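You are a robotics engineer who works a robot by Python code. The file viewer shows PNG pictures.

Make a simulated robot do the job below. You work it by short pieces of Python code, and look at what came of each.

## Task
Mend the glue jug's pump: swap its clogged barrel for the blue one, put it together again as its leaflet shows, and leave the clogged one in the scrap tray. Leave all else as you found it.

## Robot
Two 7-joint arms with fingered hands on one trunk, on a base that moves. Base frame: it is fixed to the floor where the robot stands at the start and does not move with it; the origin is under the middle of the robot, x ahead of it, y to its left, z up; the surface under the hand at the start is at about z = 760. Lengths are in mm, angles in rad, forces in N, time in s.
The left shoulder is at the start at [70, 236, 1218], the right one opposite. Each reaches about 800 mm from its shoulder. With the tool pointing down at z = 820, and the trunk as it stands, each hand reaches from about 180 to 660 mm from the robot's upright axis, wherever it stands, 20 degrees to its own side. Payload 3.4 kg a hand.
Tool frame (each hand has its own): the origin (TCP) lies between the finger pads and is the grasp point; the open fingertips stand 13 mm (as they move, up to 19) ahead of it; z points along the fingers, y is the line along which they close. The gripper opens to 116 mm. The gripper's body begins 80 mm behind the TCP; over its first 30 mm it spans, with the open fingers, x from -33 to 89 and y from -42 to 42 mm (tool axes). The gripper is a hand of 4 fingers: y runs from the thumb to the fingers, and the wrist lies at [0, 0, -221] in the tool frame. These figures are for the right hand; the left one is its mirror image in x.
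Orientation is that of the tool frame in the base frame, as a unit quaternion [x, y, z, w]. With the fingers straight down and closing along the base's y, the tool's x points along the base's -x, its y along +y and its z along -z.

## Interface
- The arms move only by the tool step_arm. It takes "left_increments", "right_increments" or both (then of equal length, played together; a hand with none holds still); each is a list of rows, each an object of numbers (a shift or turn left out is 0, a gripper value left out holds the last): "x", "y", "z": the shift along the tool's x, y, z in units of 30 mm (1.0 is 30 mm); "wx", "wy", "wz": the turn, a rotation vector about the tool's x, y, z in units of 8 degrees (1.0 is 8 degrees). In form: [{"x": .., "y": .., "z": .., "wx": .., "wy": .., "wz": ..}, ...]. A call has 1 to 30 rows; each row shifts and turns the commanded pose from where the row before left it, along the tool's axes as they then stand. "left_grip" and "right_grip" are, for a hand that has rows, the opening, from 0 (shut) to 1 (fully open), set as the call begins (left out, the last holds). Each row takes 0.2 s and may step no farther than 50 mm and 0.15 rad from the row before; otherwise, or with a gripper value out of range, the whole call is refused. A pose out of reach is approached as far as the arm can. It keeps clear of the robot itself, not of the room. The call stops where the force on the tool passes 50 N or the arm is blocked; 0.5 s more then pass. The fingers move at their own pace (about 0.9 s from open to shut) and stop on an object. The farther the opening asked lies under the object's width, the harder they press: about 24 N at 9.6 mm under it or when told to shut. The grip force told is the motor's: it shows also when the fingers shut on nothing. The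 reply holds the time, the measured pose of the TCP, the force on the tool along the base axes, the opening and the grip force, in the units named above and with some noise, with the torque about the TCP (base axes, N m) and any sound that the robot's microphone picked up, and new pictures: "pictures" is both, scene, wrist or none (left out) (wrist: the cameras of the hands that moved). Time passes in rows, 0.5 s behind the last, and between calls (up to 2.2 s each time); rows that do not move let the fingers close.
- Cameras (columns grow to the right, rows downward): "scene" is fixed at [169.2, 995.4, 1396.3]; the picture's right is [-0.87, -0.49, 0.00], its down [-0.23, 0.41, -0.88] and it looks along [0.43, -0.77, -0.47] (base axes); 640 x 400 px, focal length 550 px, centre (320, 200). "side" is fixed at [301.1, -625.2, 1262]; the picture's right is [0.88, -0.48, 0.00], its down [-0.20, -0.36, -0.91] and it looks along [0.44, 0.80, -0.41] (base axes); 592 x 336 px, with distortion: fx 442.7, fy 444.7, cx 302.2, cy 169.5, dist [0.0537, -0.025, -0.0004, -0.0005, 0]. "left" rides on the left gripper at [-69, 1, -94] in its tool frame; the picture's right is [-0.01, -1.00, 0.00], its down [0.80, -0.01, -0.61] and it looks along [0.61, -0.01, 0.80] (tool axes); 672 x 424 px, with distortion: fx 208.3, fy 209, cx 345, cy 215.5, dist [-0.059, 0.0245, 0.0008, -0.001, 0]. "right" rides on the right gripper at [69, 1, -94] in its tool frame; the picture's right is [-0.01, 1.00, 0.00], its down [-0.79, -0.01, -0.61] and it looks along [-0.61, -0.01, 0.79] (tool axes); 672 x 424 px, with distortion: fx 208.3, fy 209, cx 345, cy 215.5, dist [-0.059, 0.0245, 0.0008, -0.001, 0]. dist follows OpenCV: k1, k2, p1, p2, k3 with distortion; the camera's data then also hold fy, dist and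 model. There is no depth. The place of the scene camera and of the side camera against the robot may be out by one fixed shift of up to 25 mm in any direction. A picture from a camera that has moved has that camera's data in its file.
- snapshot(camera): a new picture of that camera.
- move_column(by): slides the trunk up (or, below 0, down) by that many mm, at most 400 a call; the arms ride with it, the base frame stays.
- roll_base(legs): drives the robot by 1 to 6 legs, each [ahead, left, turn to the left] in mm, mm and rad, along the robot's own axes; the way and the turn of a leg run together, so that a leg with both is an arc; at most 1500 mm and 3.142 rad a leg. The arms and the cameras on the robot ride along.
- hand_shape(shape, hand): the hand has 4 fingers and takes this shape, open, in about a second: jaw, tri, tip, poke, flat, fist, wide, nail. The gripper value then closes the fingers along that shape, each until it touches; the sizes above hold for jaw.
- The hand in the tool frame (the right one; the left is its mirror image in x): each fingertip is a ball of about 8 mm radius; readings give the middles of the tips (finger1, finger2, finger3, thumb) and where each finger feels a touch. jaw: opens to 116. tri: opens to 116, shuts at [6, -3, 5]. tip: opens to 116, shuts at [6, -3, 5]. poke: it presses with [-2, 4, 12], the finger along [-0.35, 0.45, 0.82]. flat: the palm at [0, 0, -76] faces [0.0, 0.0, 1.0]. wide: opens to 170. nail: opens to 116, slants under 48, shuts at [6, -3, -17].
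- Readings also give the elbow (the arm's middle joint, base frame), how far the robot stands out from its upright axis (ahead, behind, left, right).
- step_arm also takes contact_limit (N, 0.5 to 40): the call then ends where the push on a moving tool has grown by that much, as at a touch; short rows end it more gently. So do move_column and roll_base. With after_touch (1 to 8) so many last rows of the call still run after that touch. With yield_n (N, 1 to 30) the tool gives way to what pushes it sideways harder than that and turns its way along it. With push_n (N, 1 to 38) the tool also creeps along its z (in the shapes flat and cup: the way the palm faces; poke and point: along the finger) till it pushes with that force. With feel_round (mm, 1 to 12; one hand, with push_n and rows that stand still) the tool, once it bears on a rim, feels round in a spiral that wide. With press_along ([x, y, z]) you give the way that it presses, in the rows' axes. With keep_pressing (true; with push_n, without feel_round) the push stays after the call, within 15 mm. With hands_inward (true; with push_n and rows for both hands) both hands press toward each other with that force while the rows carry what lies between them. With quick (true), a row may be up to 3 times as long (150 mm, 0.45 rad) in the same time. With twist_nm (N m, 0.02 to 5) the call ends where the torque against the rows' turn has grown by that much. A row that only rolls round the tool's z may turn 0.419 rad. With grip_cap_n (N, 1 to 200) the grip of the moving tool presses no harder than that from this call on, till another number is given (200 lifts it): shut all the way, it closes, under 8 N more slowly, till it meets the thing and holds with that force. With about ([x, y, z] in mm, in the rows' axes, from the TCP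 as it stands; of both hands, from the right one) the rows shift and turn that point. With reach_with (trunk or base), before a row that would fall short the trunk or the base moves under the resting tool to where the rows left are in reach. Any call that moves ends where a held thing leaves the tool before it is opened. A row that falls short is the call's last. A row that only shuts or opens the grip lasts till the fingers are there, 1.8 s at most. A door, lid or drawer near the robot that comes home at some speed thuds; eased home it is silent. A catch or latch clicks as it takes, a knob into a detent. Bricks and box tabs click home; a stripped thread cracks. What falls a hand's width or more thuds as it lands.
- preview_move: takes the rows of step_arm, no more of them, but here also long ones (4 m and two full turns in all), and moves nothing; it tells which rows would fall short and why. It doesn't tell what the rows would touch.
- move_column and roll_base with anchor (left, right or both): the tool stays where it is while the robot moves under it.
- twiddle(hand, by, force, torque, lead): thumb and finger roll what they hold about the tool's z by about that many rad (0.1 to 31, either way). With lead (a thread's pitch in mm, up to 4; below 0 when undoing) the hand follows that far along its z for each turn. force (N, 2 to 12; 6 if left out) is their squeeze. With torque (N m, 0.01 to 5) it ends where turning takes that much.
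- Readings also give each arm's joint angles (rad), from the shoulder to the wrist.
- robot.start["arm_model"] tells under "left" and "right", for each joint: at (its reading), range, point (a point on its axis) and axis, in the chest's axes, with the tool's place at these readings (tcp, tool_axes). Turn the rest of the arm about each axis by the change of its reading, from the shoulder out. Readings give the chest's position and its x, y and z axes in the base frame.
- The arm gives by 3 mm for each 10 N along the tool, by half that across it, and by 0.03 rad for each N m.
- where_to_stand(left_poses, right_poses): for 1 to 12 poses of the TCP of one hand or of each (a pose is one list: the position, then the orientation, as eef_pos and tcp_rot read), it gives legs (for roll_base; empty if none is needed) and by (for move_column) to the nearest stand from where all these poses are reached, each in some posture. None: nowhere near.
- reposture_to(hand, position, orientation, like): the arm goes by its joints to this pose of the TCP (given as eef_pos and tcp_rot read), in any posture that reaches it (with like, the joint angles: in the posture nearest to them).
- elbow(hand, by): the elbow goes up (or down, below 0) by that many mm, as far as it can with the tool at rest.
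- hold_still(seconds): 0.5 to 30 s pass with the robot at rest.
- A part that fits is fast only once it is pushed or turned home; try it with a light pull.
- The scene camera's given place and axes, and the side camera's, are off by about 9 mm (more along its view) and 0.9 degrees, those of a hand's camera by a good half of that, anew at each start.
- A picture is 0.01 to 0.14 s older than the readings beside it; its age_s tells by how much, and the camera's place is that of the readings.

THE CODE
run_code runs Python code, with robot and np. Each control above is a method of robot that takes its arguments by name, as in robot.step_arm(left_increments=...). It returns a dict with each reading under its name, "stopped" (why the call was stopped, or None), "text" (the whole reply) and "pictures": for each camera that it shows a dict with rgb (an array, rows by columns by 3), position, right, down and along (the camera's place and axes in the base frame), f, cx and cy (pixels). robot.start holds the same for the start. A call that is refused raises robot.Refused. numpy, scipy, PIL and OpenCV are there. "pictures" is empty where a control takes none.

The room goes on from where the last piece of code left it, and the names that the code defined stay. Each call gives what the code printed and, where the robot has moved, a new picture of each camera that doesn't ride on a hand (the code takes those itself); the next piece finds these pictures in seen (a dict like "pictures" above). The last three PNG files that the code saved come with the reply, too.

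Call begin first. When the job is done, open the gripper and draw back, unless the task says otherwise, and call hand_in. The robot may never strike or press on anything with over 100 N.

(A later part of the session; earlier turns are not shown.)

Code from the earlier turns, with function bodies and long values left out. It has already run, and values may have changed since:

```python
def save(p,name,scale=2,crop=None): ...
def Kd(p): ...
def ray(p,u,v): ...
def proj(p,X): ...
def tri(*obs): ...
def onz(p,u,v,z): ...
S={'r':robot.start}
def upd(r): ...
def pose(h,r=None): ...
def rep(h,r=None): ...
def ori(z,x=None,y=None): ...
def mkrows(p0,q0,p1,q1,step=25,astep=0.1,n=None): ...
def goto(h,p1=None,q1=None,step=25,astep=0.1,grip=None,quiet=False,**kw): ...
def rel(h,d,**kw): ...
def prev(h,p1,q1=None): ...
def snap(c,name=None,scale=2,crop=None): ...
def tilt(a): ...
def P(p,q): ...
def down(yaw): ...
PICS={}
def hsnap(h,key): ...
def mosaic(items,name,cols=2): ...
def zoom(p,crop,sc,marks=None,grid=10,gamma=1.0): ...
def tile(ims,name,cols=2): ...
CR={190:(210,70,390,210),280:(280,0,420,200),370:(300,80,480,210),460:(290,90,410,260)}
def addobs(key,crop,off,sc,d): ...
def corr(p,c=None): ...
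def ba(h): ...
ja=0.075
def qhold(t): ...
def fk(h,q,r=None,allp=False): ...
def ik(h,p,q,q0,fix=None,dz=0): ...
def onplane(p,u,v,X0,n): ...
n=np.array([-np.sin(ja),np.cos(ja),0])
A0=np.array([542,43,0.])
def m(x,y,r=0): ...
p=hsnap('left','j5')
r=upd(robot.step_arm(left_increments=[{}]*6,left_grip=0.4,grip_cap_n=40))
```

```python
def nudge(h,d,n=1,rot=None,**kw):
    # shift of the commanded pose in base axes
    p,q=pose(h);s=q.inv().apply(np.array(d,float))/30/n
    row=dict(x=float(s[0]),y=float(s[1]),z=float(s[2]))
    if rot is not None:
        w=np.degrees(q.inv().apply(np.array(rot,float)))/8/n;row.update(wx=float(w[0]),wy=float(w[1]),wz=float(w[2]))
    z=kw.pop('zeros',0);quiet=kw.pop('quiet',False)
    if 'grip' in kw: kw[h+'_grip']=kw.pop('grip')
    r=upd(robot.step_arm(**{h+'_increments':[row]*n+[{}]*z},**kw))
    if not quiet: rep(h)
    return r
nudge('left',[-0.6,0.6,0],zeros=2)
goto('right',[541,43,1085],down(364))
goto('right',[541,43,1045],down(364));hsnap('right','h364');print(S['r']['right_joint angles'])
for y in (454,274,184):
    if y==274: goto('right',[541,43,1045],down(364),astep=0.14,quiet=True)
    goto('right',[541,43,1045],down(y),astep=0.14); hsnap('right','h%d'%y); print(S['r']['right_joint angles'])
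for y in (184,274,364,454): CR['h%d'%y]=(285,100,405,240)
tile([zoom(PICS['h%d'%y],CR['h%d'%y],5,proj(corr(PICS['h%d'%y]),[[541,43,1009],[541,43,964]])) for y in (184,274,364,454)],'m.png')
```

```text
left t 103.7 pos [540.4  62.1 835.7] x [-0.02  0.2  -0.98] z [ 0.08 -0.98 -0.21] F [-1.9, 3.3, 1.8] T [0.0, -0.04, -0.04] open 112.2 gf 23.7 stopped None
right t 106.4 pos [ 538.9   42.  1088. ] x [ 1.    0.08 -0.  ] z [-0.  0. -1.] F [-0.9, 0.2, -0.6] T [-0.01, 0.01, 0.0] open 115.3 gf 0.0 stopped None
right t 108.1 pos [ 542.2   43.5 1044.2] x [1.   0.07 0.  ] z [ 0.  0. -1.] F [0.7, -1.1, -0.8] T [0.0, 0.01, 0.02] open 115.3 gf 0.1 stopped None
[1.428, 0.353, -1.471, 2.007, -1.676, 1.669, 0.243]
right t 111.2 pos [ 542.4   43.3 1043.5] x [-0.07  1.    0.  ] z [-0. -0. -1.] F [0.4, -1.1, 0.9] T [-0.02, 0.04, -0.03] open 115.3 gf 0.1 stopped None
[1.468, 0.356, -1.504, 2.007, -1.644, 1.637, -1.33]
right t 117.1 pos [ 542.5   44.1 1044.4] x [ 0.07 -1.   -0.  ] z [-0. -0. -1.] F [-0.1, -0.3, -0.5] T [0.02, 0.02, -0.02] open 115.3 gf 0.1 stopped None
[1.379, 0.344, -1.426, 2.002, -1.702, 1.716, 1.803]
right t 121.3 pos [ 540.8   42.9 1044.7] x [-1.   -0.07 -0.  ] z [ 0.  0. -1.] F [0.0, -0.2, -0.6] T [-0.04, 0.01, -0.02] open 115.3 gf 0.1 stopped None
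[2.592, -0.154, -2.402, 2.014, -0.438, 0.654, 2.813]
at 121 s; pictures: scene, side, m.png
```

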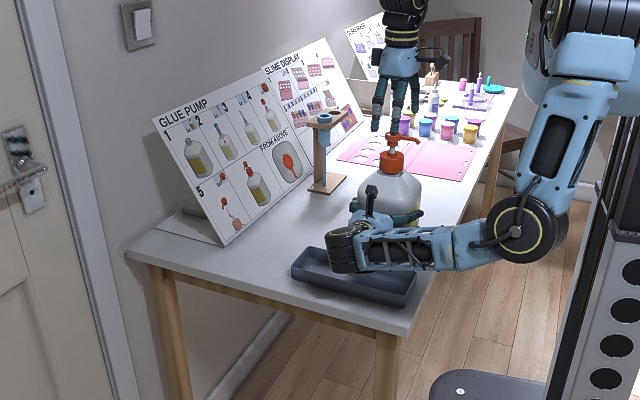

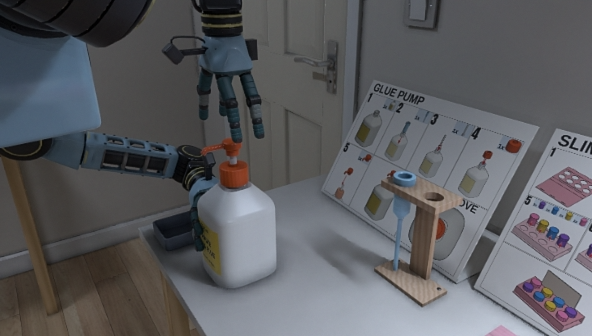

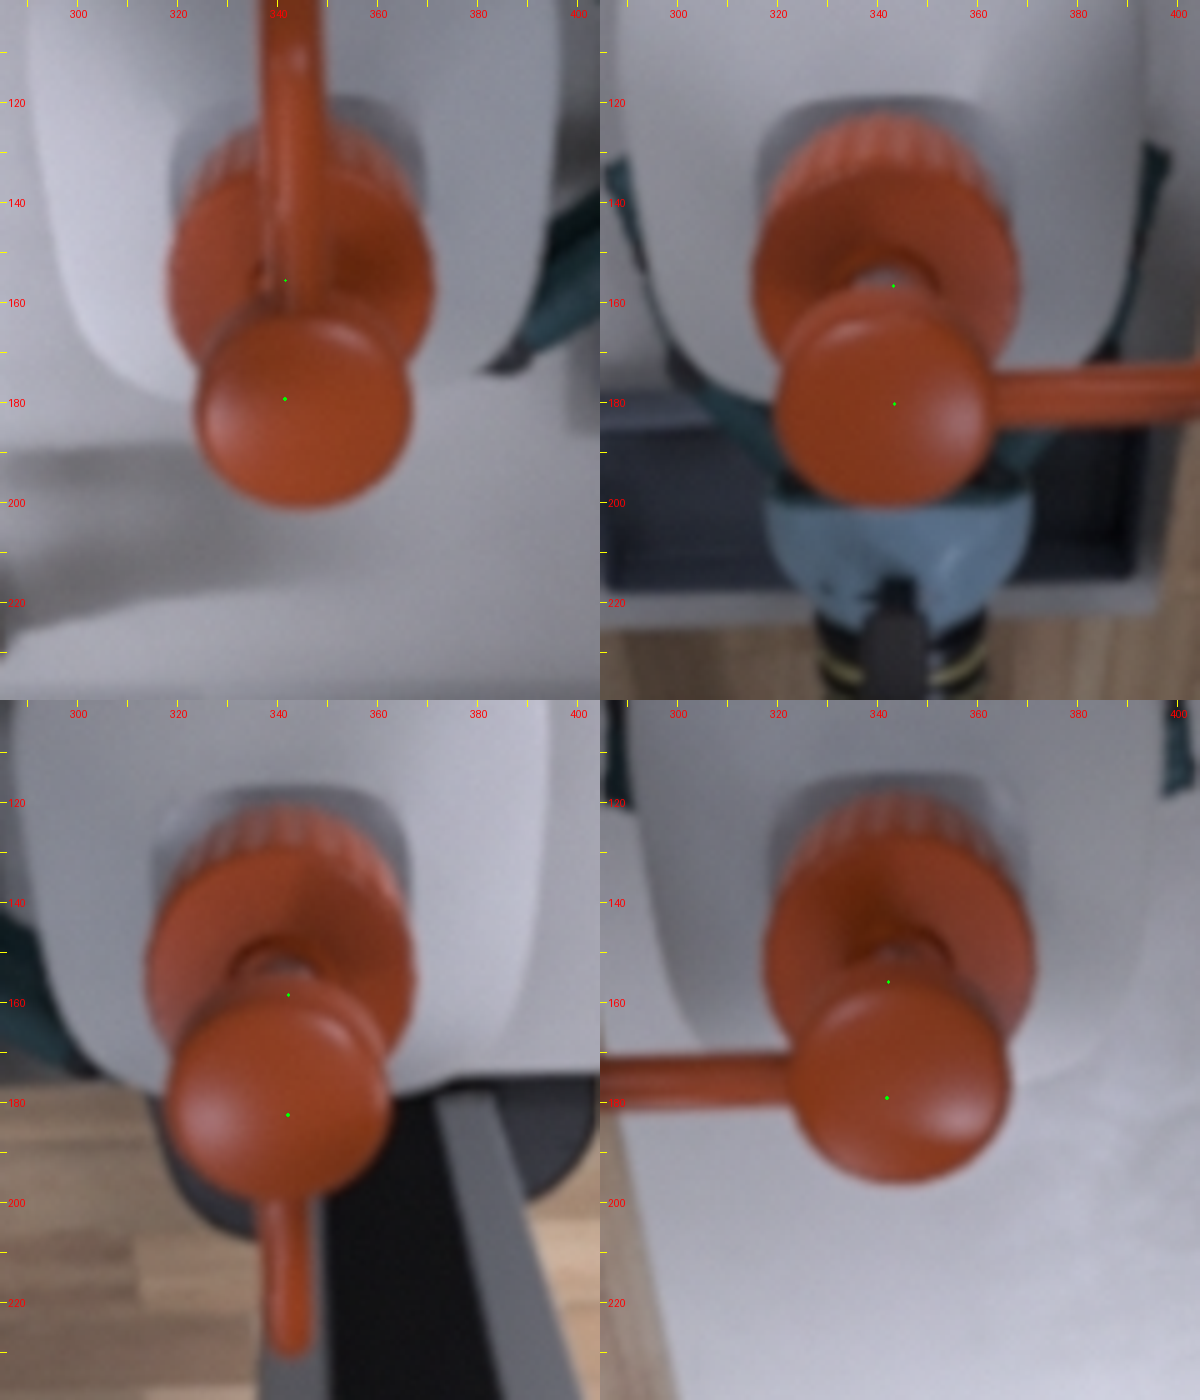

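```python
def uv(key,x,y,sc=5): c=CR[key];return (corr(PICS[key]),c[0]+x/sc-.5,c[1]+y/sc-.5)
H=[uv('h184',304,412),uv('h274',285,410),uv('h364',279,401),uv('h454',301,387)]
print(tri(*H),tri(*H[1:]))
C=[uv('h184',301,287),uv('h274',286,280),uv('h364',280,272),uv('h454',300,258)]
print(tri(*C),tri(*C[1:]))
for h_ in H: print(onz(*h_,1006))
goto('right',[542,44,1045],down(274),astep=0.14);print(S['r']['right_joint angles'],S['r']['right_elbow'])
goto('right',[542,44,1045],down(364),astep=0.14);print(S['r']['right_joint angles'],S['r']['right_elbow'])
rep('left')
```

```text
(array([ 542.82,   44.79, 1008.54]), [1.1, 0.7, 0.5, 0.2]) (array([ 542.66,   44.4 , 1008.15]), [0.4, 0.1, 0.3])
(array([543.09,  45.06, 958.32]), [1.4, 1.2, 0.4, 0.4]) (array([542.55,  44.76, 956.68]), [0.3, 0.1, 0.4])
[ 544.54   45.91 1006.  ]
[ 542.27   45.59 1006.  ]
[ 541.63   44.31 1006.  ]
[ 543.02   43.36 1006.  ]
right t 124.4 pos [ 541.9   42.7 1045. ] x [ 0.07 -1.   -0.  ] z [ 0.  0. -1.] F [0.0, 0.5, -0.9] T [0.0, 0.01, 0.0] open 115.3 gf 0.1 stopped None
[2.346, 0.072, -2.231, 2.005, -0.913, 0.855, 1.578] [535.7, -200.5, 1450.6]
right t 127.3 pos [ 541.4   44.4 1044.8] x [ 1.    0.07 -0.01] z [-0.01 -0.   -1.  ] F [0.9, -0.6, -0.7] T [0.0, -0.01, -0.01] open 115.3 gf 0.0 stopped None
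[2.119, 0.213, -2.056, 1.997, -1.164, 1.063, 0.138] [573.3, -226.1, 1403.6]
left t 127.3 pos [540.2  62.4 835.6] x [-0.02  0.21 -0.98] z [ 0.08 -0.98 -0.21] F [-1.7, 1.5, 1.8] T [-0.02, -0.04, -0.06] open 111.7 gf 24.2 stopped None
at 127 s; pictures: scene, side
```

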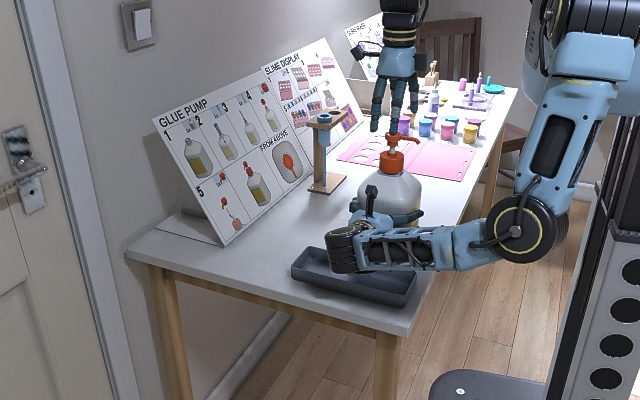

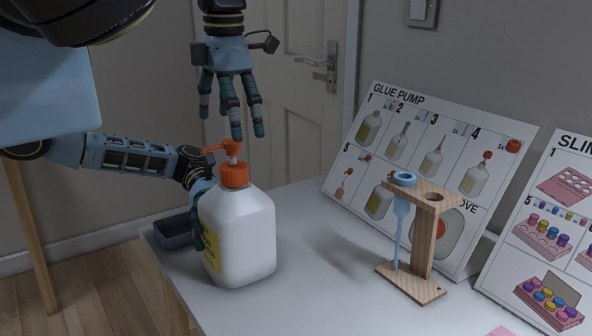

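```python
def fine(h,p,q=None,tol=0.6,it=4,gain=0.8,quiet=False):
    for i in range(it):
        p0,q0=pose(h);d=np.array(p,float)-p0
        w=(q*q0.inv()).as_rotvec() if q is not None else np.zeros(3)
        if np.linalg.norm(d)<tol and np.linalg.norm(w)<0.005:break
        nudge(h,d*gain,rot=w*gain,zeros=1,quiet=True,n=max(1,int(np.linalg.norm(d)/10)))
    if not quiet:rep(h)
def grip(h,g,n=6,cap=None):
    kw={h+'_increments':[{}]*n,h+'_grip':g}
    if cap:kw['grip_cap_n']=cap
    r=upd(robot.step_arm(**kw));rep(h);print('  tips',r[h+'_fingertips'],'touch',r.get(h+'_touch'),'meanF',r.get(h+'_mean force'));snd(r);return r
def snd(r):
    for l in r['text'].split('\n'):
        if any(w in l.lower() for w in ('sound','heard','click','thud','crack','microphone')):print('  SOUND:',l)
AX=np.array([542.6,44.5])
def ax(z,d=(0,0)): return np.array([AX[0]+d[0],AX[1]+d[1],z])
goto('right',ax(1040),down(274.5),astep=0.14,grip=0.4)
goto('right',ax(1006.5),down(274.5),step=5,contact_limit=3)
fine('right',ax(1006.5),down(274.5))
p=hsnap('right','g0');d0=snap('side')
grip('right',0.0,n=8,cap=5)
p2_=hsnap('right','g1');d1=snap('side');s1=snap('scene')
tile([zoom(p,(260,130,430,290),4),zoom(p2_,(260,130,430,290),4),zoom(d1,(190,110,275,190),8),zoom(s1,(355,100,440,180),8)],'m.png')
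```

```text
right t 130.4 pos [ 542.7   44.  1040.2] x [ 0.07 -1.    0.  ] z [ 0.01 -0.   -1.  ] F [0.3, 0.0, -0.5] T [-0.04, -0.01, -0.02] open 45.7 gf 0.0 stopped None
right t 132.3 pos [ 543.1   46.1 1006.9] x [ 0.08 -1.   -0.  ] z [-0.  0. -1.] F [-1.0, -0.8, 0.2] T [0.02, -0.01, -0.01] open 45.7 gf 0.1 stopped None
right t 134.3 pos [ 542.9   44.5 1006.9] x [ 0.07 -1.    0.  ] z [ 0. -0. -1.] F [0.2, -0.3, -1.0] T [0.02, 0.0, 0.02] open 45.7 gf 0.0 stopped None
right t 137.5 pos [ 542.9   44.5 1006.7] x [ 0.07 -1.    0.  ] z [ 0. -0. -1.] F [0.1, 0.3, -0.6] T [0.05, 0.01, 0.01] open 8.2 gf 4.8 stopped None
  tips [[19.1, 11.3, 4.4], [-19.5, 10.7, 4.7], [-19.3, -11.0, 4.1], [19.6, -10.7, 3.9]] touch [[13.9, 7.6, 4.1], [-12.7, 9.2, 4.5], [-14.1, -6.9, 4.2], [12.6, -7.6, 4.1]] meanF [-0.27, 0.09, 0.1]
at 138 s; pictures: scene, side, m.png
```

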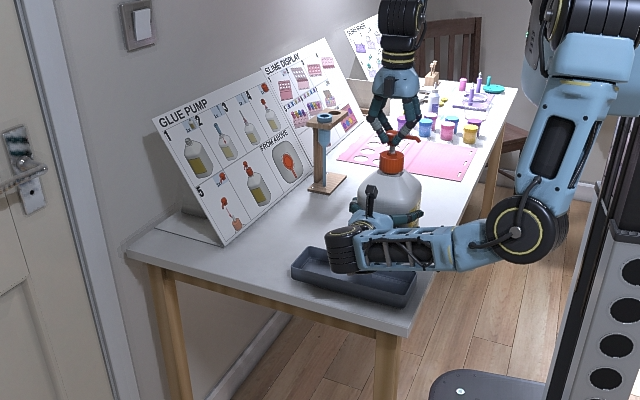

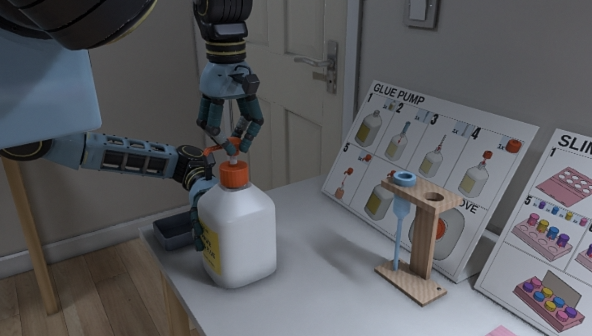

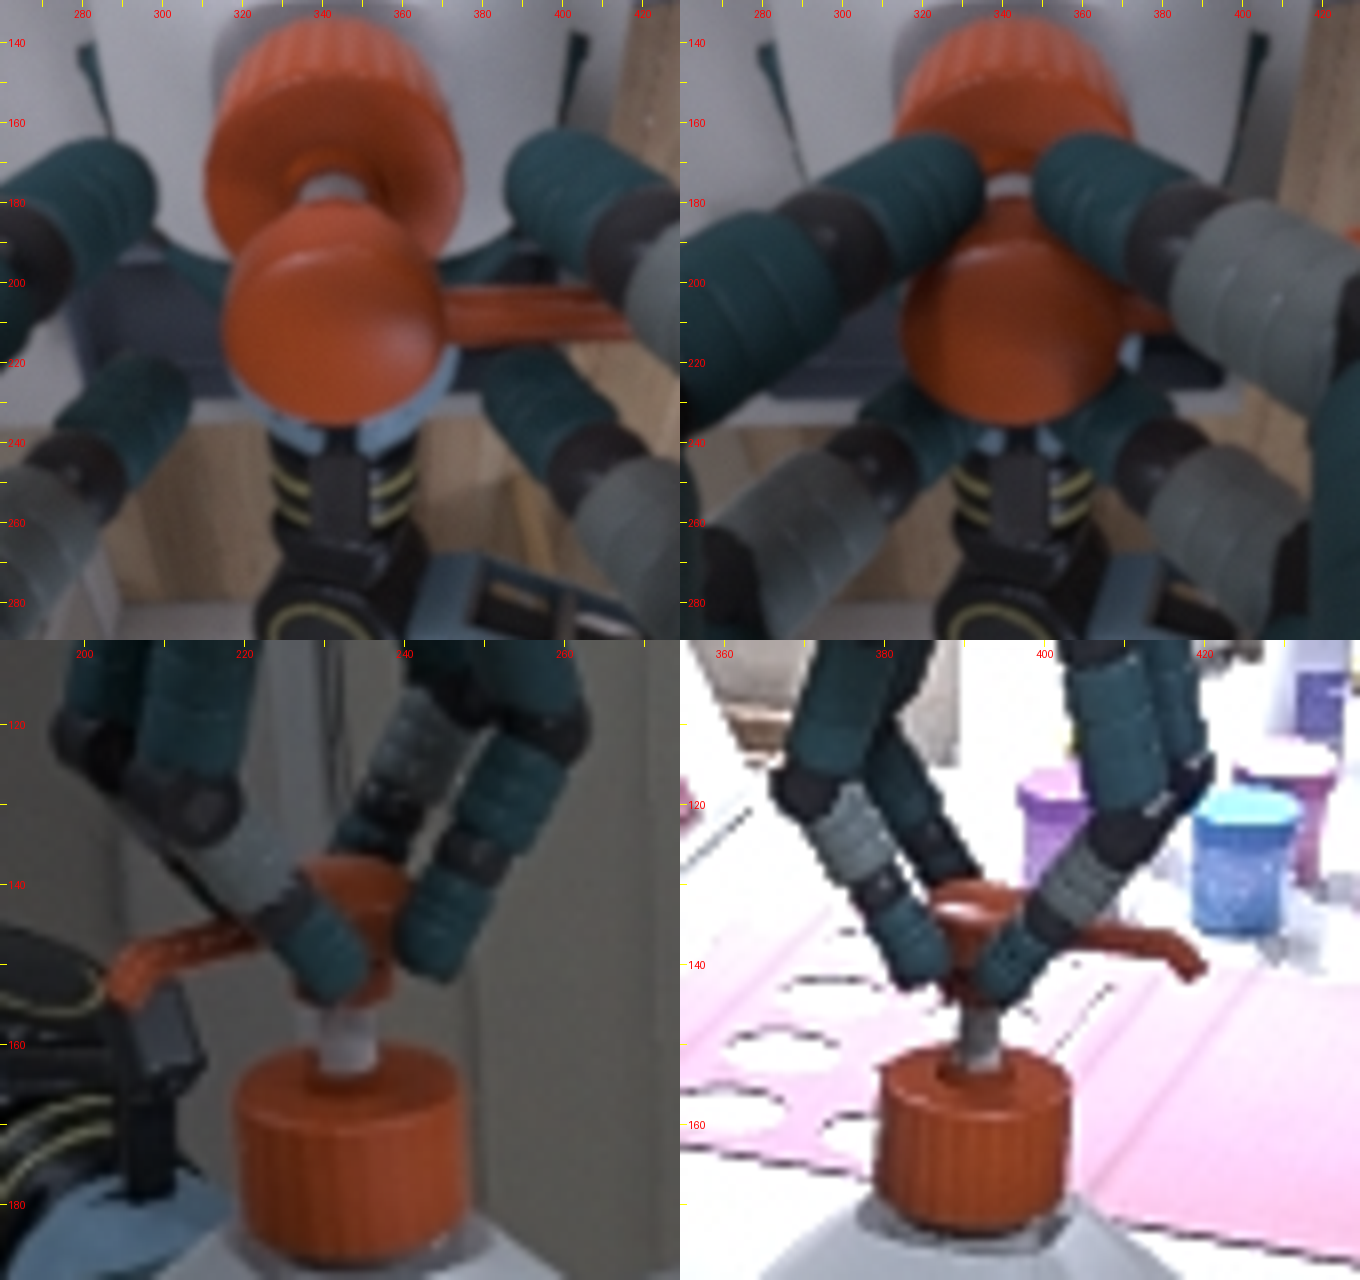

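```python
grip('right',0.0,n=4,cap=16)
for i in range(6):
    r=nudge('right',[0,0,3],n=2,zeros=1,quiet=True)
    print(pose('right')[0],r['right_wrist_force'],r['right_opening'],'L',r['left_wrist_force'],pose('left')[0],r['stopped']);snd(r)
    if r['right_wrist_force'][2]<-22 or r['stopped']:break
print(r['right_fingertips'],r.get('right_touch'))
p2_=hsnap('right','g2');d1=snap('side');s1=snap('scene')
tile([zoom(p2_,(260,130,430,290),4),zoom(d1,(190,100,275,190),7),zoom(s1,(355,90,440,180),7)],'m.png',3)
```

```text
right t 138.8 pos [ 542.2   44.5 1006.3] x [ 0.07 -1.   -0.  ] z [ 0.  0. -1.] F [-0.3, 1.1, 0.3] T [0.01, -0.02, -0.03] open 7.9 gf 15.9 stopped None
  tips [[18.1, 8.1, 2.3], [-19.0, 8.1, 3.4], [-19.5, -10.3, 4.0], [19.8, -7.2, 2.0]] touch [[14.7, 4.6, 2.4], [-14.5, 6.0, 3.5], [-14.3, -6.3, 3.3], [15.3, -4.8, 1.9]] meanF [-0.2, 0.61, -0.19]
[ 542.    44.5 1008. ] [0.4, 1.1, -1.1] 8.1 L [-1.7, 2.9, 3.0] [540.3  62.5 835.7] None
[ 542.8   43.2 1010.5] [-0.2, 1.3, -1.4] 8.3 L [-1.1, 2.6, 2.1] [540.3  62.5 835.7] None
[ 542.3   42.8 1013.8] [0.5, 1.1, -1.9] 8.3 L [-1.5, 2.0, 2.6] [540.3  62.5 835.7] None
[ 540.9   42.9 1017.8] [0.1, 0.6, -1.0] 8.3 L [-1.5, 2.8, 2.9] [540.3  62.5 835.7] None
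[ 541.4   42.8 1020.4] [-0.2, 0.6, -0.8] 8.3 L [-2.1, 2.5, 2.8] [540.3  62.5 835.7] None
[ 541.9   42.7 1023.5] [-0.3, 0.0, 0.2] 8.3 L [-2.2, 1.7, 2.0] [540.3  62.5 835.6] None
[[18.1, 8.1, 2.3], [-19.0, 8.1, 3.4], [-19.5, -10.3, 4.0], [19.8, -7.2, 2.0]] [[15.6, 4.7, 3.3], [-13.5, 6.3, 2.8], [-15.1, -7.0, 4.6], [15.0, -4.7, 1.8]]
at 144 s; pictures: scene, side
```

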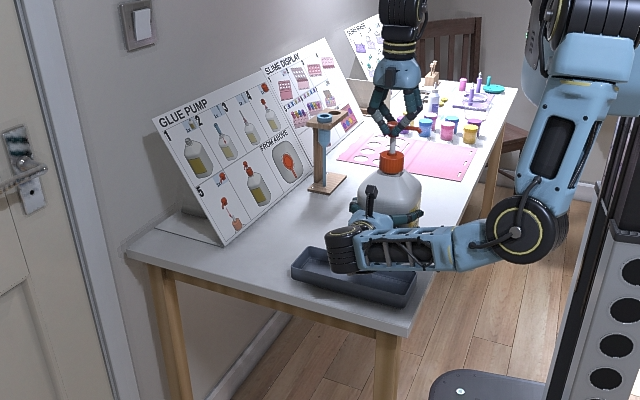

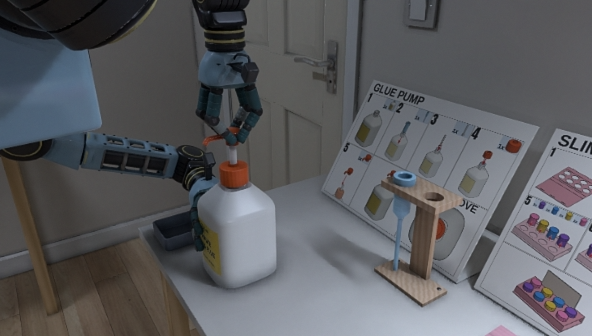

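```python
for i in range(14):
    p0=pose('right')[0];d=np.r_[0.5*(AX-p0[:2]),3]
    r=nudge('right',d,n=2,zeros=1,quiet=True)
    print(pose('right')[0],r['right_wrist_force'],r['right_opening'],'L',r['left_wrist_force'],pose('left')[0],r['stopped']);snd(r)
    if r['right_wrist_force'][2]<-12 or r['stopped']:break
print(r['right_fingertips'],r.get('right_touch'))
p2_=hsnap('right','g2');d1=snap('side');s1=snap('scene')
tile([zoom(p2_,(260,130,430,290),4),zoom(d1,(190,90,275,190),7),zoom(s1,(355,80,440,180),7)],'m1.png',3)
```

```text
[ 542.    43.8 1026.9] [0.5, -0.8, 0.0] 8.3 L [-1.7, 3.2, 1.5] [540.3  62.5 835.6] None
[ 542.5   43.2 1030.9] [-0.5, -0.7, -0.4] 8.3 L [-2.1, 2.6, 1.5] [540.3  62.5 835.6] None
[ 541.9   44.3 1033.4] [0.6, 1.1, 0.5] 8.4 L [-1.7, 2.1, 1.9] [540.3  62.5 835.6] None
[ 544.4   44.7 1036. ] [0.4, -0.5, 0.1] 8.4 L [-1.3, 1.9, 2.6] [540.3  62.5 835.6] None
[ 542.3   45.4 1039.7] [-0.5, -0.5, -0.3] 8.4 L [-1.9, 2.7, 2.9] [540.3  62.5 835.6] None
[ 541.1   44.5 1041.5] [-0.6, -0.4, -0.1] 8.4 L [-1.8, 2.6, 1.3] [540.3  62.5 835.6] None
[ 543.    43.9 1044.9] [0.3, -0.4, 0.0] 8.4 L [-1.5, 2.2, 2.2] [540.3  62.5 835.6] None
[ 543.    44.5 1046.5] [0.7, -0.2, -0.5] 8.4 L [-2.3, 2.1, 2.5] [540.3  62.5 835.6] None
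[ 542.3   43.1 1050.1] [-0.1, 0.3, -1.7] 8.4 L [-2.0, 2.2, 2.6] [540.3  62.5 835.6] None
[ 542.1   44.6 1050.8] [-0.9, 0.2, -7.9] 8.4 L [-2.4, 2.0, 2.5] [540.3  62.5 835.7] None
[ 542.1   44.6 1054.7] [-1.0, -0.1, -8.4] 8.4 L [-2.9, 2.3, 2.0] [540.3  62.5 835.7] None
[ 542.7   44.9 1059.8] [0.4, 0.5, 0.1] 8.4 L [-1.0, 1.3, 3.0] [540.3  62.5 835.7] None
  SOUND: heard: pop
[ 542.3   44.7 1062.7] [0.3, -0.3, 0.2] 8.4 L [-1.9, 1.9, 3.3] [540.3  62.5 835.7] None
[ 542.9   44.9 1065.9] [-0.1, 0.3, 0.0] 8.4 L [-1.6, 2.6, 2.1] [540.3  62.5 835.7] None
[[18.1, 8.1, 2.3], [-19.0, 8.1, 3.4], [-19.5, -10.3, 4.0], [19.8, -7.2, 2.0]] [[14.9, 5.4, 3.5], [-14.2, 5.6, 2.7], [-14.8, -6.8, 4.3], [16.5, -5.0, 2.2]]
at 155 s; pictures: scene, side
```

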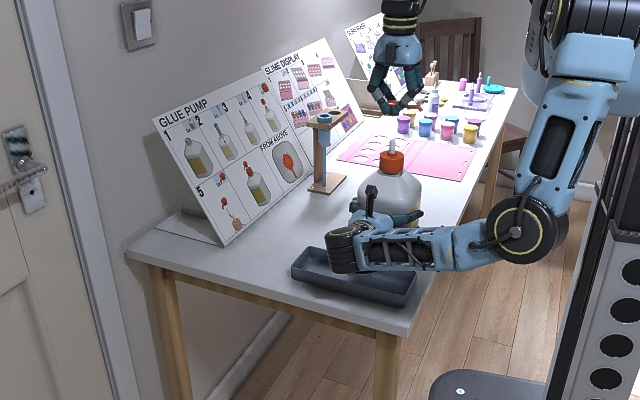

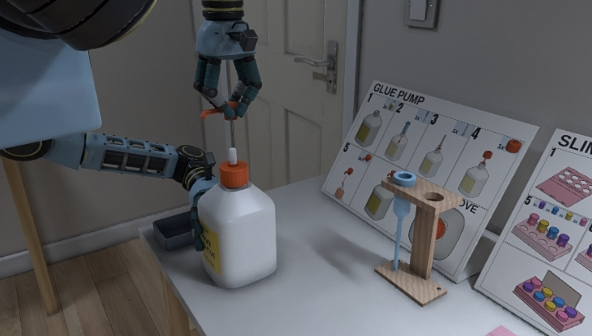

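```python
p=hsnap('right','g3');s1=snap('scene');d1=snap('side')
tile([zoom(p,(260,110,430,270),4),zoom(d1,(190,90,275,190),7),zoom(s1,(355,80,440,180),7)],'m.png',3)
HP=np.array([645.,-100.])
goto('right',[HP[0],HP[1],1060],down(274.5))
goto('right',[HP[0],HP[1],800],down(274.5));print(S['r']['right_joint angles'])
fine('right',[HP[0],HP[1],797],down(274.5))
r=nudge('right',[0,0,-26],n=26,contact_limit=2)
p=hsnap('right','g4');save(p,'r.png',1.5)
```

```text
right t 157.7 pos [ 646.1  -98.4 1061.4] x [ 0.08 -1.    0.01] z [ 0.   -0.01 -1.  ] F [-0.3, 0.0, -0.9] T [0.02, 0.03, 0.04] open 8.3 gf 16.6 stopped None
right t 160.5 pos [645.3 -98.1 799.7] x [ 0.08 -1.   -0.  ] z [ 0.  0. -1.] F [0.9, -0.4, -0.3] T [-0.01, -0.01, 0.0] open 8.0 gf 16.1 stopped None
[1.41, 0.599, -2.192, 1.688, -1.845, 0.888, 1.395]
right t 162.9 pos [ 644.5 -101.8  796.5] x [ 0.08 -1.    0.  ] z [ 0. -0. -1.] F [0.2, -0.5, 0.2] T [-0.02, 0.05, -0.02] open 8.0 gf 15.9 stopped None
right t 168.0 pos [ 645.  -100.1  776.8] x [ 0.08 -1.    0.  ] z [ 0. -0. -1.] F [0.3, 1.0, 2.7] T [-0.01, -0.04, 0.03] open 8.1 gf 15.9 stopped stopped in row 23 (right hand): the force on the tool changed by as much as was asked; the commanded pose now lies on the row's line, as far along as the tool got
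at 168 s; pictures: scene, side, r.png
```

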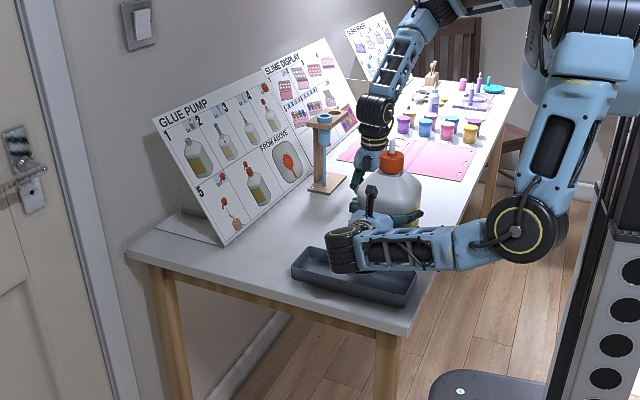

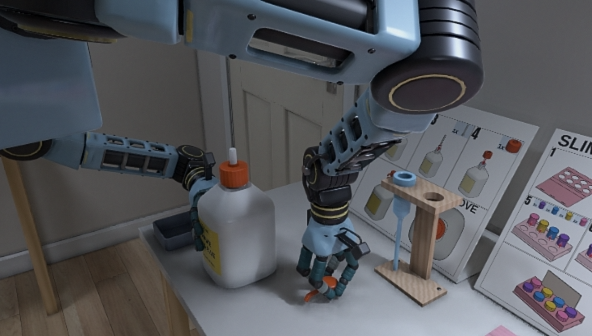

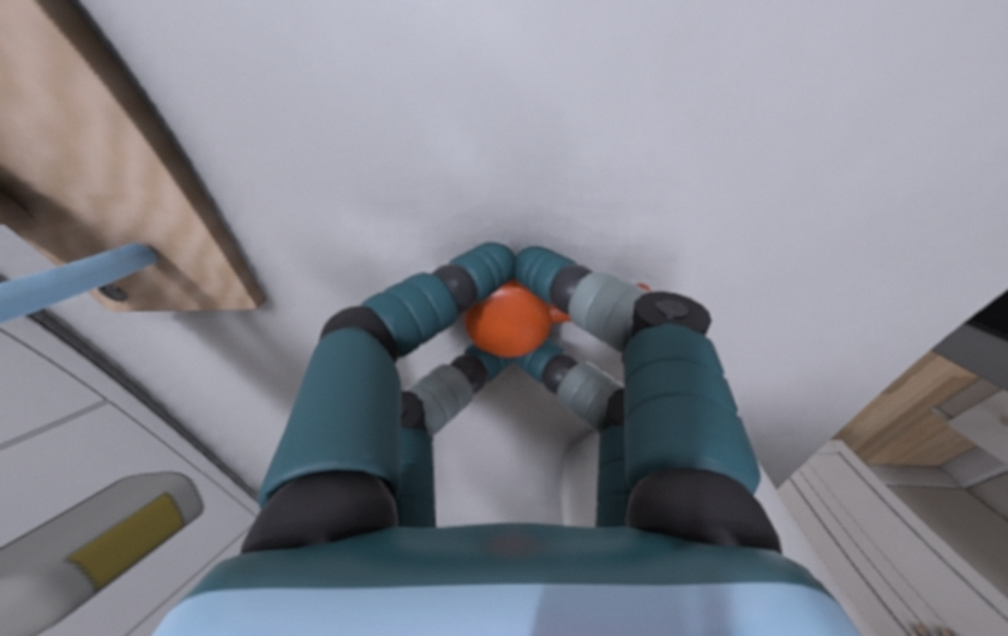

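```python
nudge('right',[0,0,0.5],quiet=True)
grip('right',0.15,n=3,cap=4)
grip('right',0.4,n=3)
p0=hsnap('right','hd0')
goto('right',[HP[0],HP[1],830],down(274.5),step=10)
p=hsnap('right','hd1')
goto('right',[HP[0]-20,HP[1],1050],down(274.5))
d1=snap('side')
tile([zoom(p0,(260,130,460,290),4),zoom(p,(260,100,460,260),4),zoom(d1,(280,255,370,320),8)],'m.png',2)
```

```text
right t 170.2 pos [ 644.3 -100.2  777.8] x [ 0.08 -1.    0.  ] z [ 0. -0. -1.] F [-0.1, -0.3, 1.7] T [-0.01, -0.07, 0.04] open 15.7 gf 1.4 stopped None
  tips [[19.4, 12.8, 1.9], [-19.2, 12.3, 2.7], [-18.9, -13.1, 4.7], [20.0, -12.9, 3.5]] touch [None, None, [-14.8, -13.1, 4.0], [14.9, -9.8, 2.6]] meanF [-0.5, -0.28, 1.82]
right t 172.1 pos [ 644.4 -100.3  777.8] x [ 0.08 -1.    0.  ] z [ 0. -0. -1.] F [-0.3, -0.9, -0.3] T [-0.04, -0.03, -0.01] open 42.2 gf 0.9 stopped None
  tips [[18.6, 27.5, 4.1], [-18.9, 26.9, 4.5], [-19.4, -27.3, 3.8], [20.6, -29.3, 4.3]] touch [None, None, [-13.4, -27.5, 3.1], [14.6, -26.8, 4.0]] meanF [-0.45, -0.04, 1.83]
right t 173.9 pos [ 646.1 -100.3  829.8] x [ 0.08 -1.   -0.  ] z [-0.  0. -1.] F [-0.2, 0.7, 1.4] T [0.01, -0.01, 0.0] open 44.2 gf 0.9 stopped None
right t 176.3 pos [ 623.9 -101.3 1049.9] x [ 0.08 -1.   -0.  ] z [-0.  0. -1.] F [0.2, -0.6, 0.2] T [0.01, 0.02, 0.0] open 44.2 gf 0.6 stopped None
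at 176 s; pictures: scene, side, m.png
```

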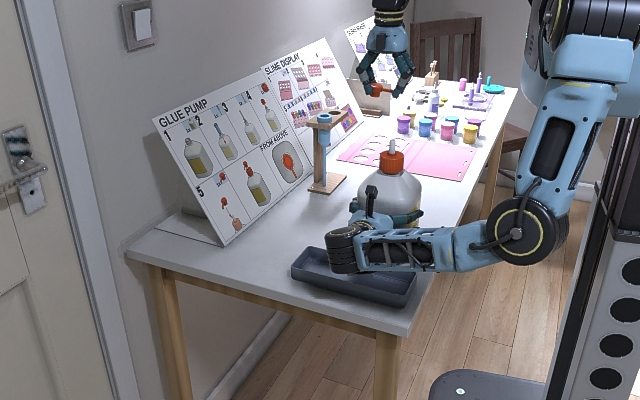

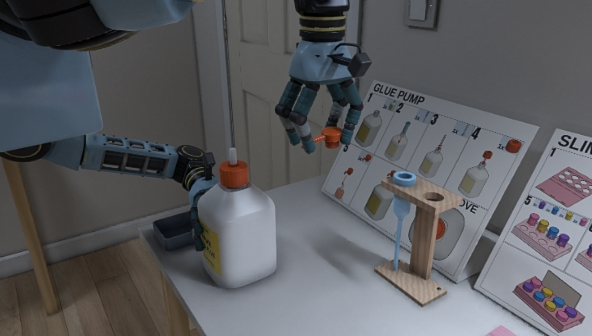

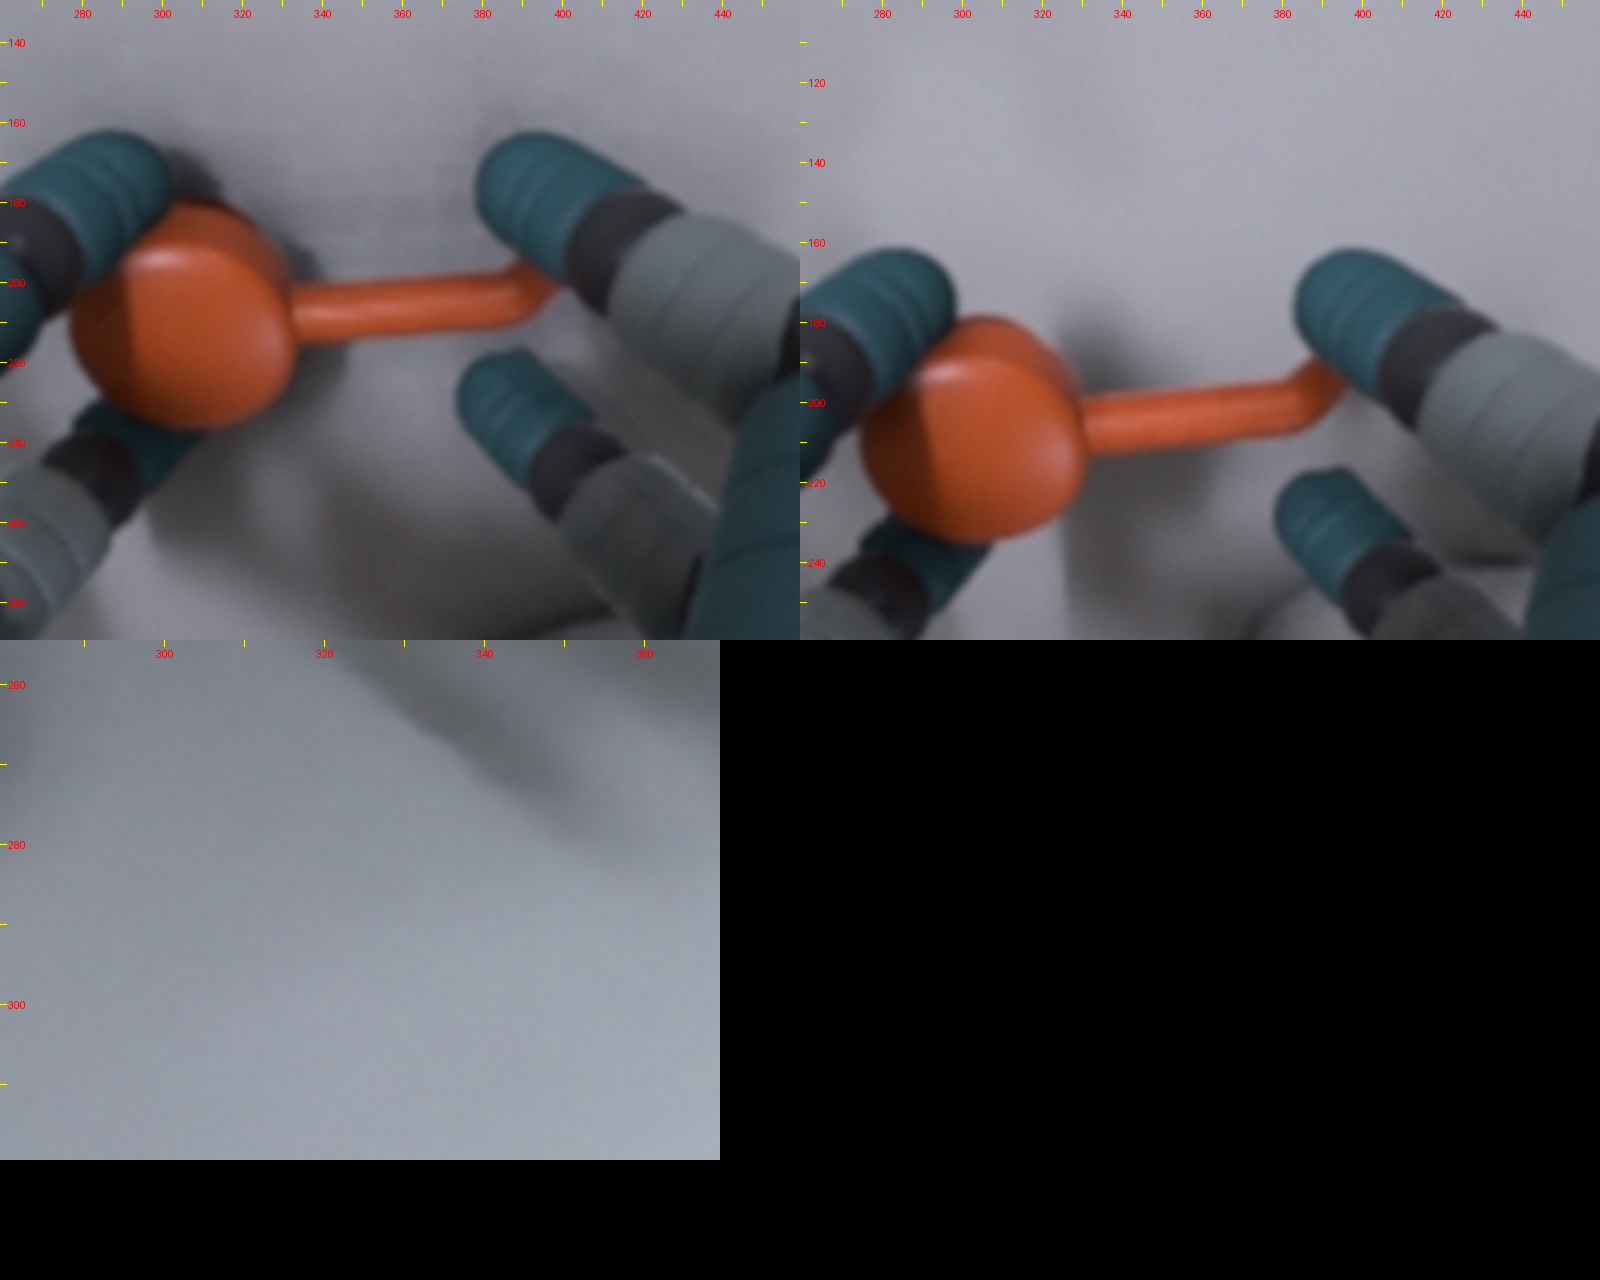

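```python
print(S['r'].get('right_touch'),S['r']['right_fingertips'])
goto('right',[HP[0]-20,HP[1],805],down(274.5),step=15)
print(S['r'].get('right_touch'))
r=nudge('right',[0,0,-32],n=30,contact_limit=2)
print(r.get('right_touch'),r['right_fingertips'])
p0=hsnap('right','hd0');d1=snap('side')
tile([zoom(p0,(250,130,450,290),4),zoom(d1,(270,245,360,320),8)],'m.png',2)
```

```text
[None, None, [-13.9, -28.9, 4.4], [13.6, -28.5, 5.2]] [[19.0, 29.8, 4.8], [-18.9, 30.1, 4.4], [-19.7, -30.3, 4.4], [19.3, -30.3, 5.2]]
right t 180.3 pos [626.6 -99.3 806. ] x [ 0.08 -1.   -0.  ] z [-0.  0. -1.] F [0.3, 0.5, -0.8] T [-0.02, 0.0, -0.01] open 44.2 gf 0.4 stopped None
[None, None, [-14.2, -28.4, 5.0], [14.1, -28.2, 5.6]]
right t 186.3 pos [ 627.3 -100.   778.9] x [ 0.08 -1.   -0.  ] z [-0.  0. -1.] F [-0.7, 0.4, 0.5] T [0.01, -0.02, 0.0] open 44.3 gf 0.4 stopped stopped in row 28 (right hand): the force on the tool changed by as much as was asked; the commanded pose now lies on the row's line, as far along as the tool got
[None, None, [-14.5, -27.8, 4.0], [14.6, -28.2, 4.8]] [[19.0, 29.8, 4.8], [-18.9, 30.1, 4.4], [-19.7, -30.3, 4.4], [19.3, -30.3, 5.2]]
at 186 s; pictures: scene, side, m.png
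```

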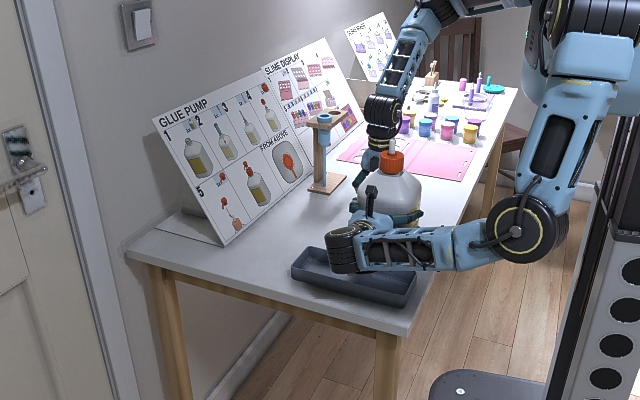

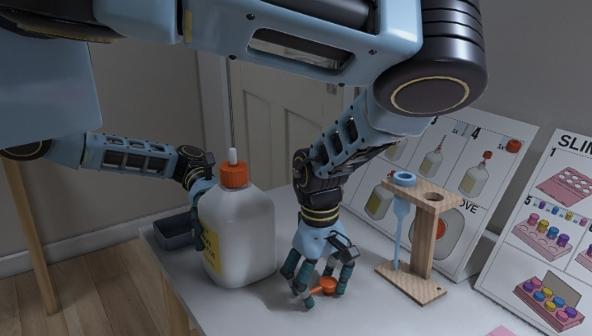

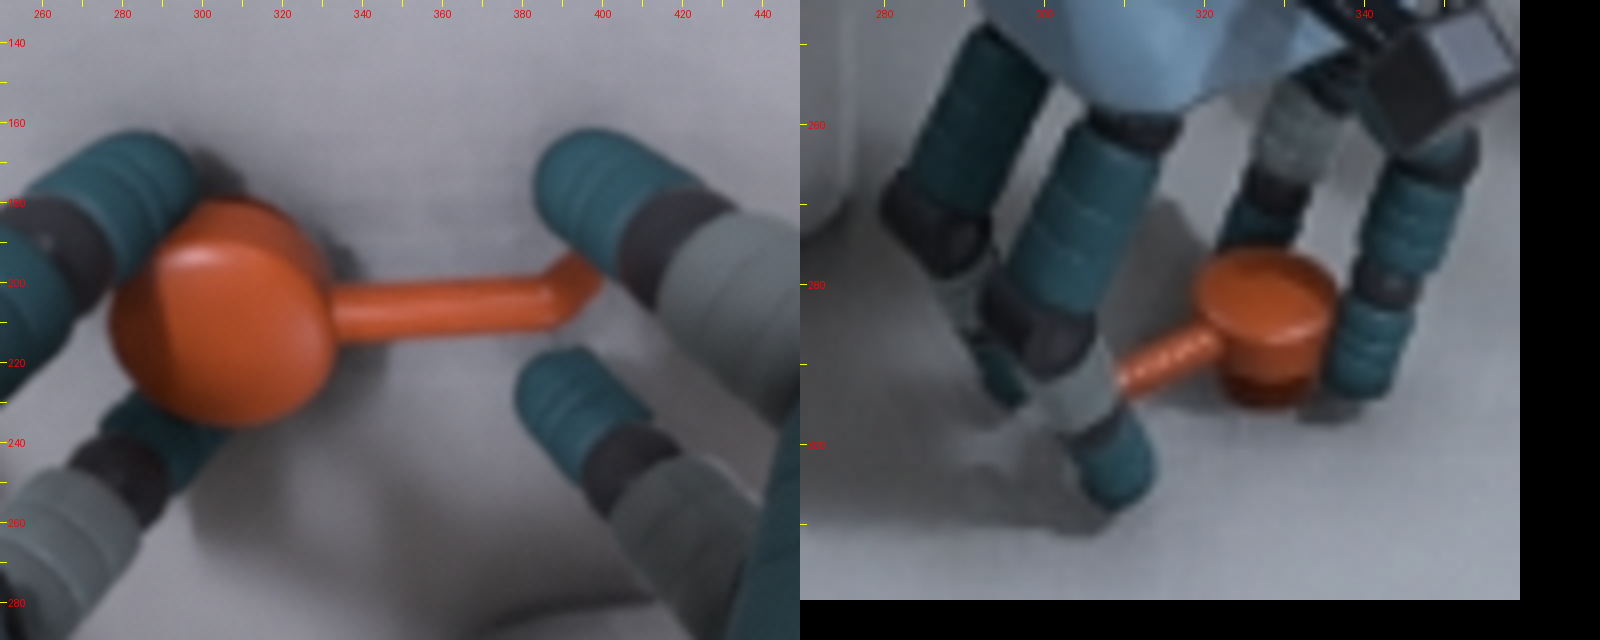

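```python
for i in range(7):
    r=nudge('right',[0.6,0.05,-1.0],zeros=1,quiet=True)
    print(pose('right')[0],r['right_wrist_force'],r.get('right_touch'),r['right_opening']);snd(r)
    t=r.get('right_touch')
    if not t or all(x is None for x in t) or r['right_wrist_force'][2]>14:break
p0=hsnap('right','hd0');d1=snap('side')
tile([zoom(p0,(250,130,450,290),4),zoom(d1,(270,245,360,320),8)],'m.png',2)
```

```text
[ 627.5 -101.2  777.3] [-0.1, -1.4, 2.0] [None, None, [-13.6, -27.9, 3.8], [14.5, -28.8, 4.9]] 44.1
[628.  -98.9 775.8] [-0.4, 0.5, 0.1] None 41.6
at 188 s; pictures: scene, side, m.png
```

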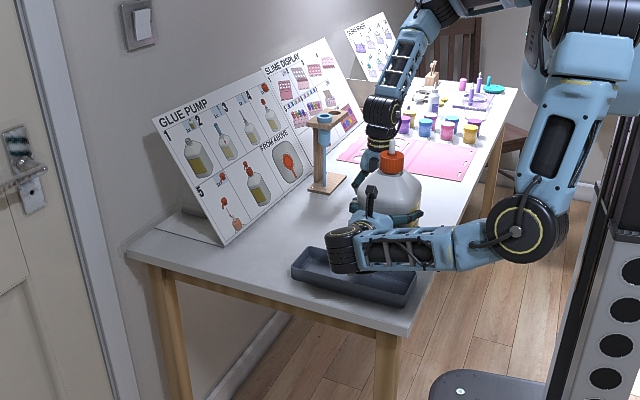

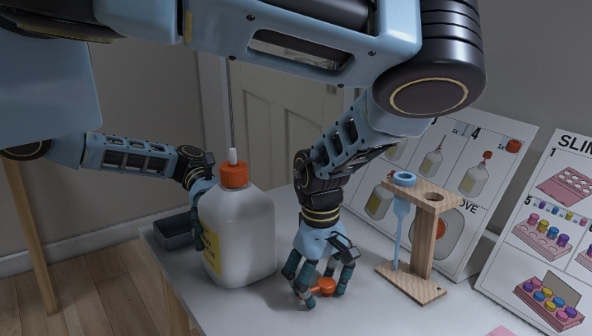

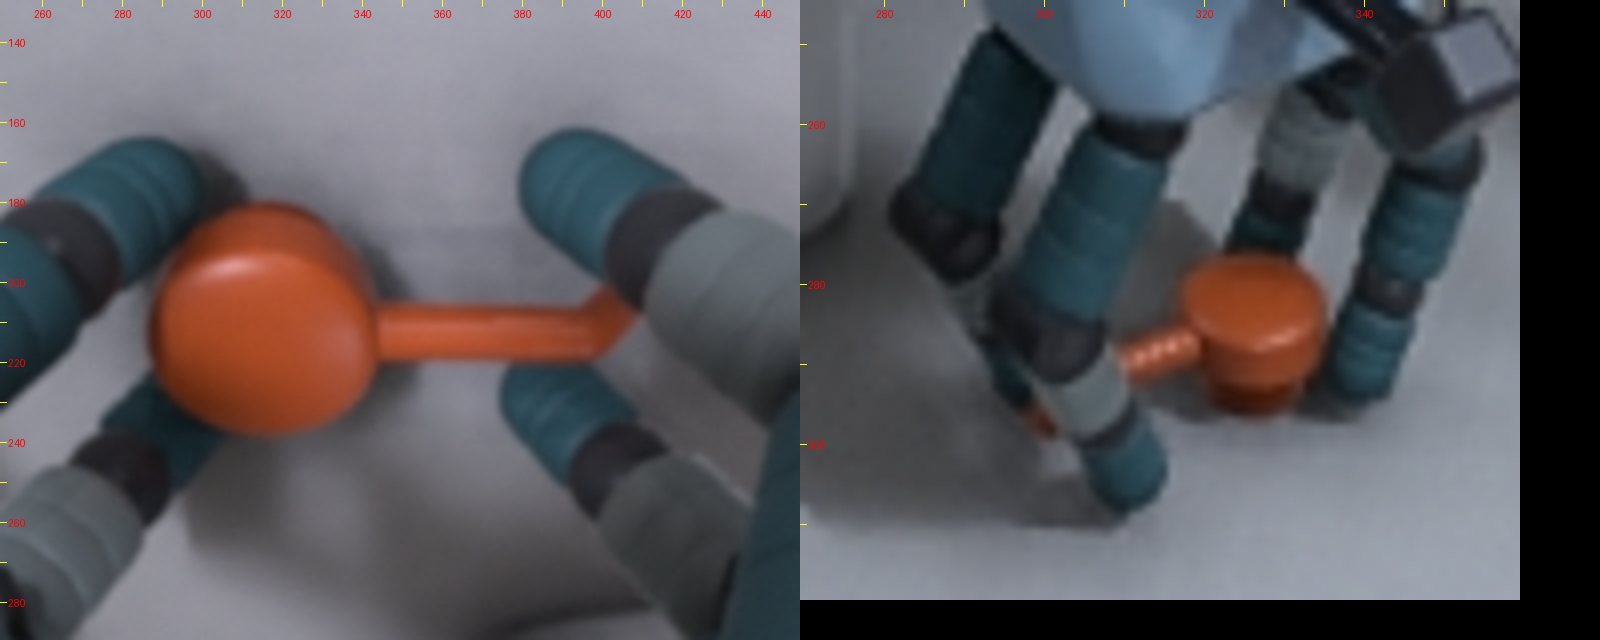

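```python
nudge('right',[8,0.6,0],n=2,grip=0.5,quiet=True)
goto('right',[638,-98.5,830],down(274.5),step=10);print(S['r'].get('right_touch'))
p=hsnap('right','hd1')
goto('right',[620,-90,1040],down(274.5))
goto('right',ax(1030),down(274.5),grip=0.6)
p1_=hsnap('right','c0')
goto('right',ax(955),down(274.5),step=8,contact_limit=4)
fine('right',ax(955),down(274.5))
grip('right',0.1,n=8,cap=5)
p2_=hsnap('right','c1');d1=snap('side')
tile([zoom(p,(260,100,460,260),4),zoom(p1_,(260,100,460,260),4),zoom(p2_,(250,130,450,290),4),zoom(d1,(190,120,290,200),8)],'m.png',2)
```

```text
right t 190.9 pos [637.8 -96.8 831.9] x [ 0.07 -1.    0.01] z [ 0.01 -0.01 -1.  ] F [0.6, 0.8, -1.1] T [0.0, -0.02, 0.02] open 57.6 gf 0.0 stopped None
None
right t 193.2 pos [ 617.5  -92.4 1039.1] x [ 0.07 -1.   -0.  ] z [ 0.  0. -1.] F [0.3, 0.4, 1.1] T [0.0, 0.04, -0.03] open 57.6 gf 0.1 stopped None
right t 195.3 pos [ 544.5   44.6 1029.1] x [ 0.08 -1.   -0.  ] z [-0.  0. -1.] F [-0.2, -0.1, 0.2] T [0.0, -0.01, 0.01] open 70.1 gf 0.1 stopped None
right t 198.8 pos [542.6  44.8 956. ] x [ 0.08 -1.   -0.  ] z [-0.  0. -1.] F [-0.5, 0.5, -0.9] T [-0.01, -0.01, 0.02] open 70.1 gf 0.1 stopped None
right t 201.3 pos [542.1  45.9 954.3] x [ 0.08 -1.   -0.  ] z [-0.  0. -1.] F [-0.8, 0.1, -0.5] T [0.02, 0.04, 0.0] open 70.1 gf 0.1 stopped None
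right t 204.3 pos [542.8  46.  954.1] x [ 0.07 -1.   -0.  ] z [-0.  0. -1.] F [0.1, -0.5, -0.2] T [-0.01, 0.02, 0.05] open 32.5 gf 3.0 stopped None
  tips [[19.2, 23.6, 5.4], [-18.9, 22.8, 3.7], [-18.7, -22.6, 3.8], [19.4, -22.6, 4.1]] touch [[14.9, 19.3, 5.3], [-15.0, 17.3, 4.0], [-14.8, -16.3, 4.3], [15.8, -17.9, 4.3]] meanF [0.08, -0.07, 0.09]
at 204 s; pictures: scene, side, m.png
```

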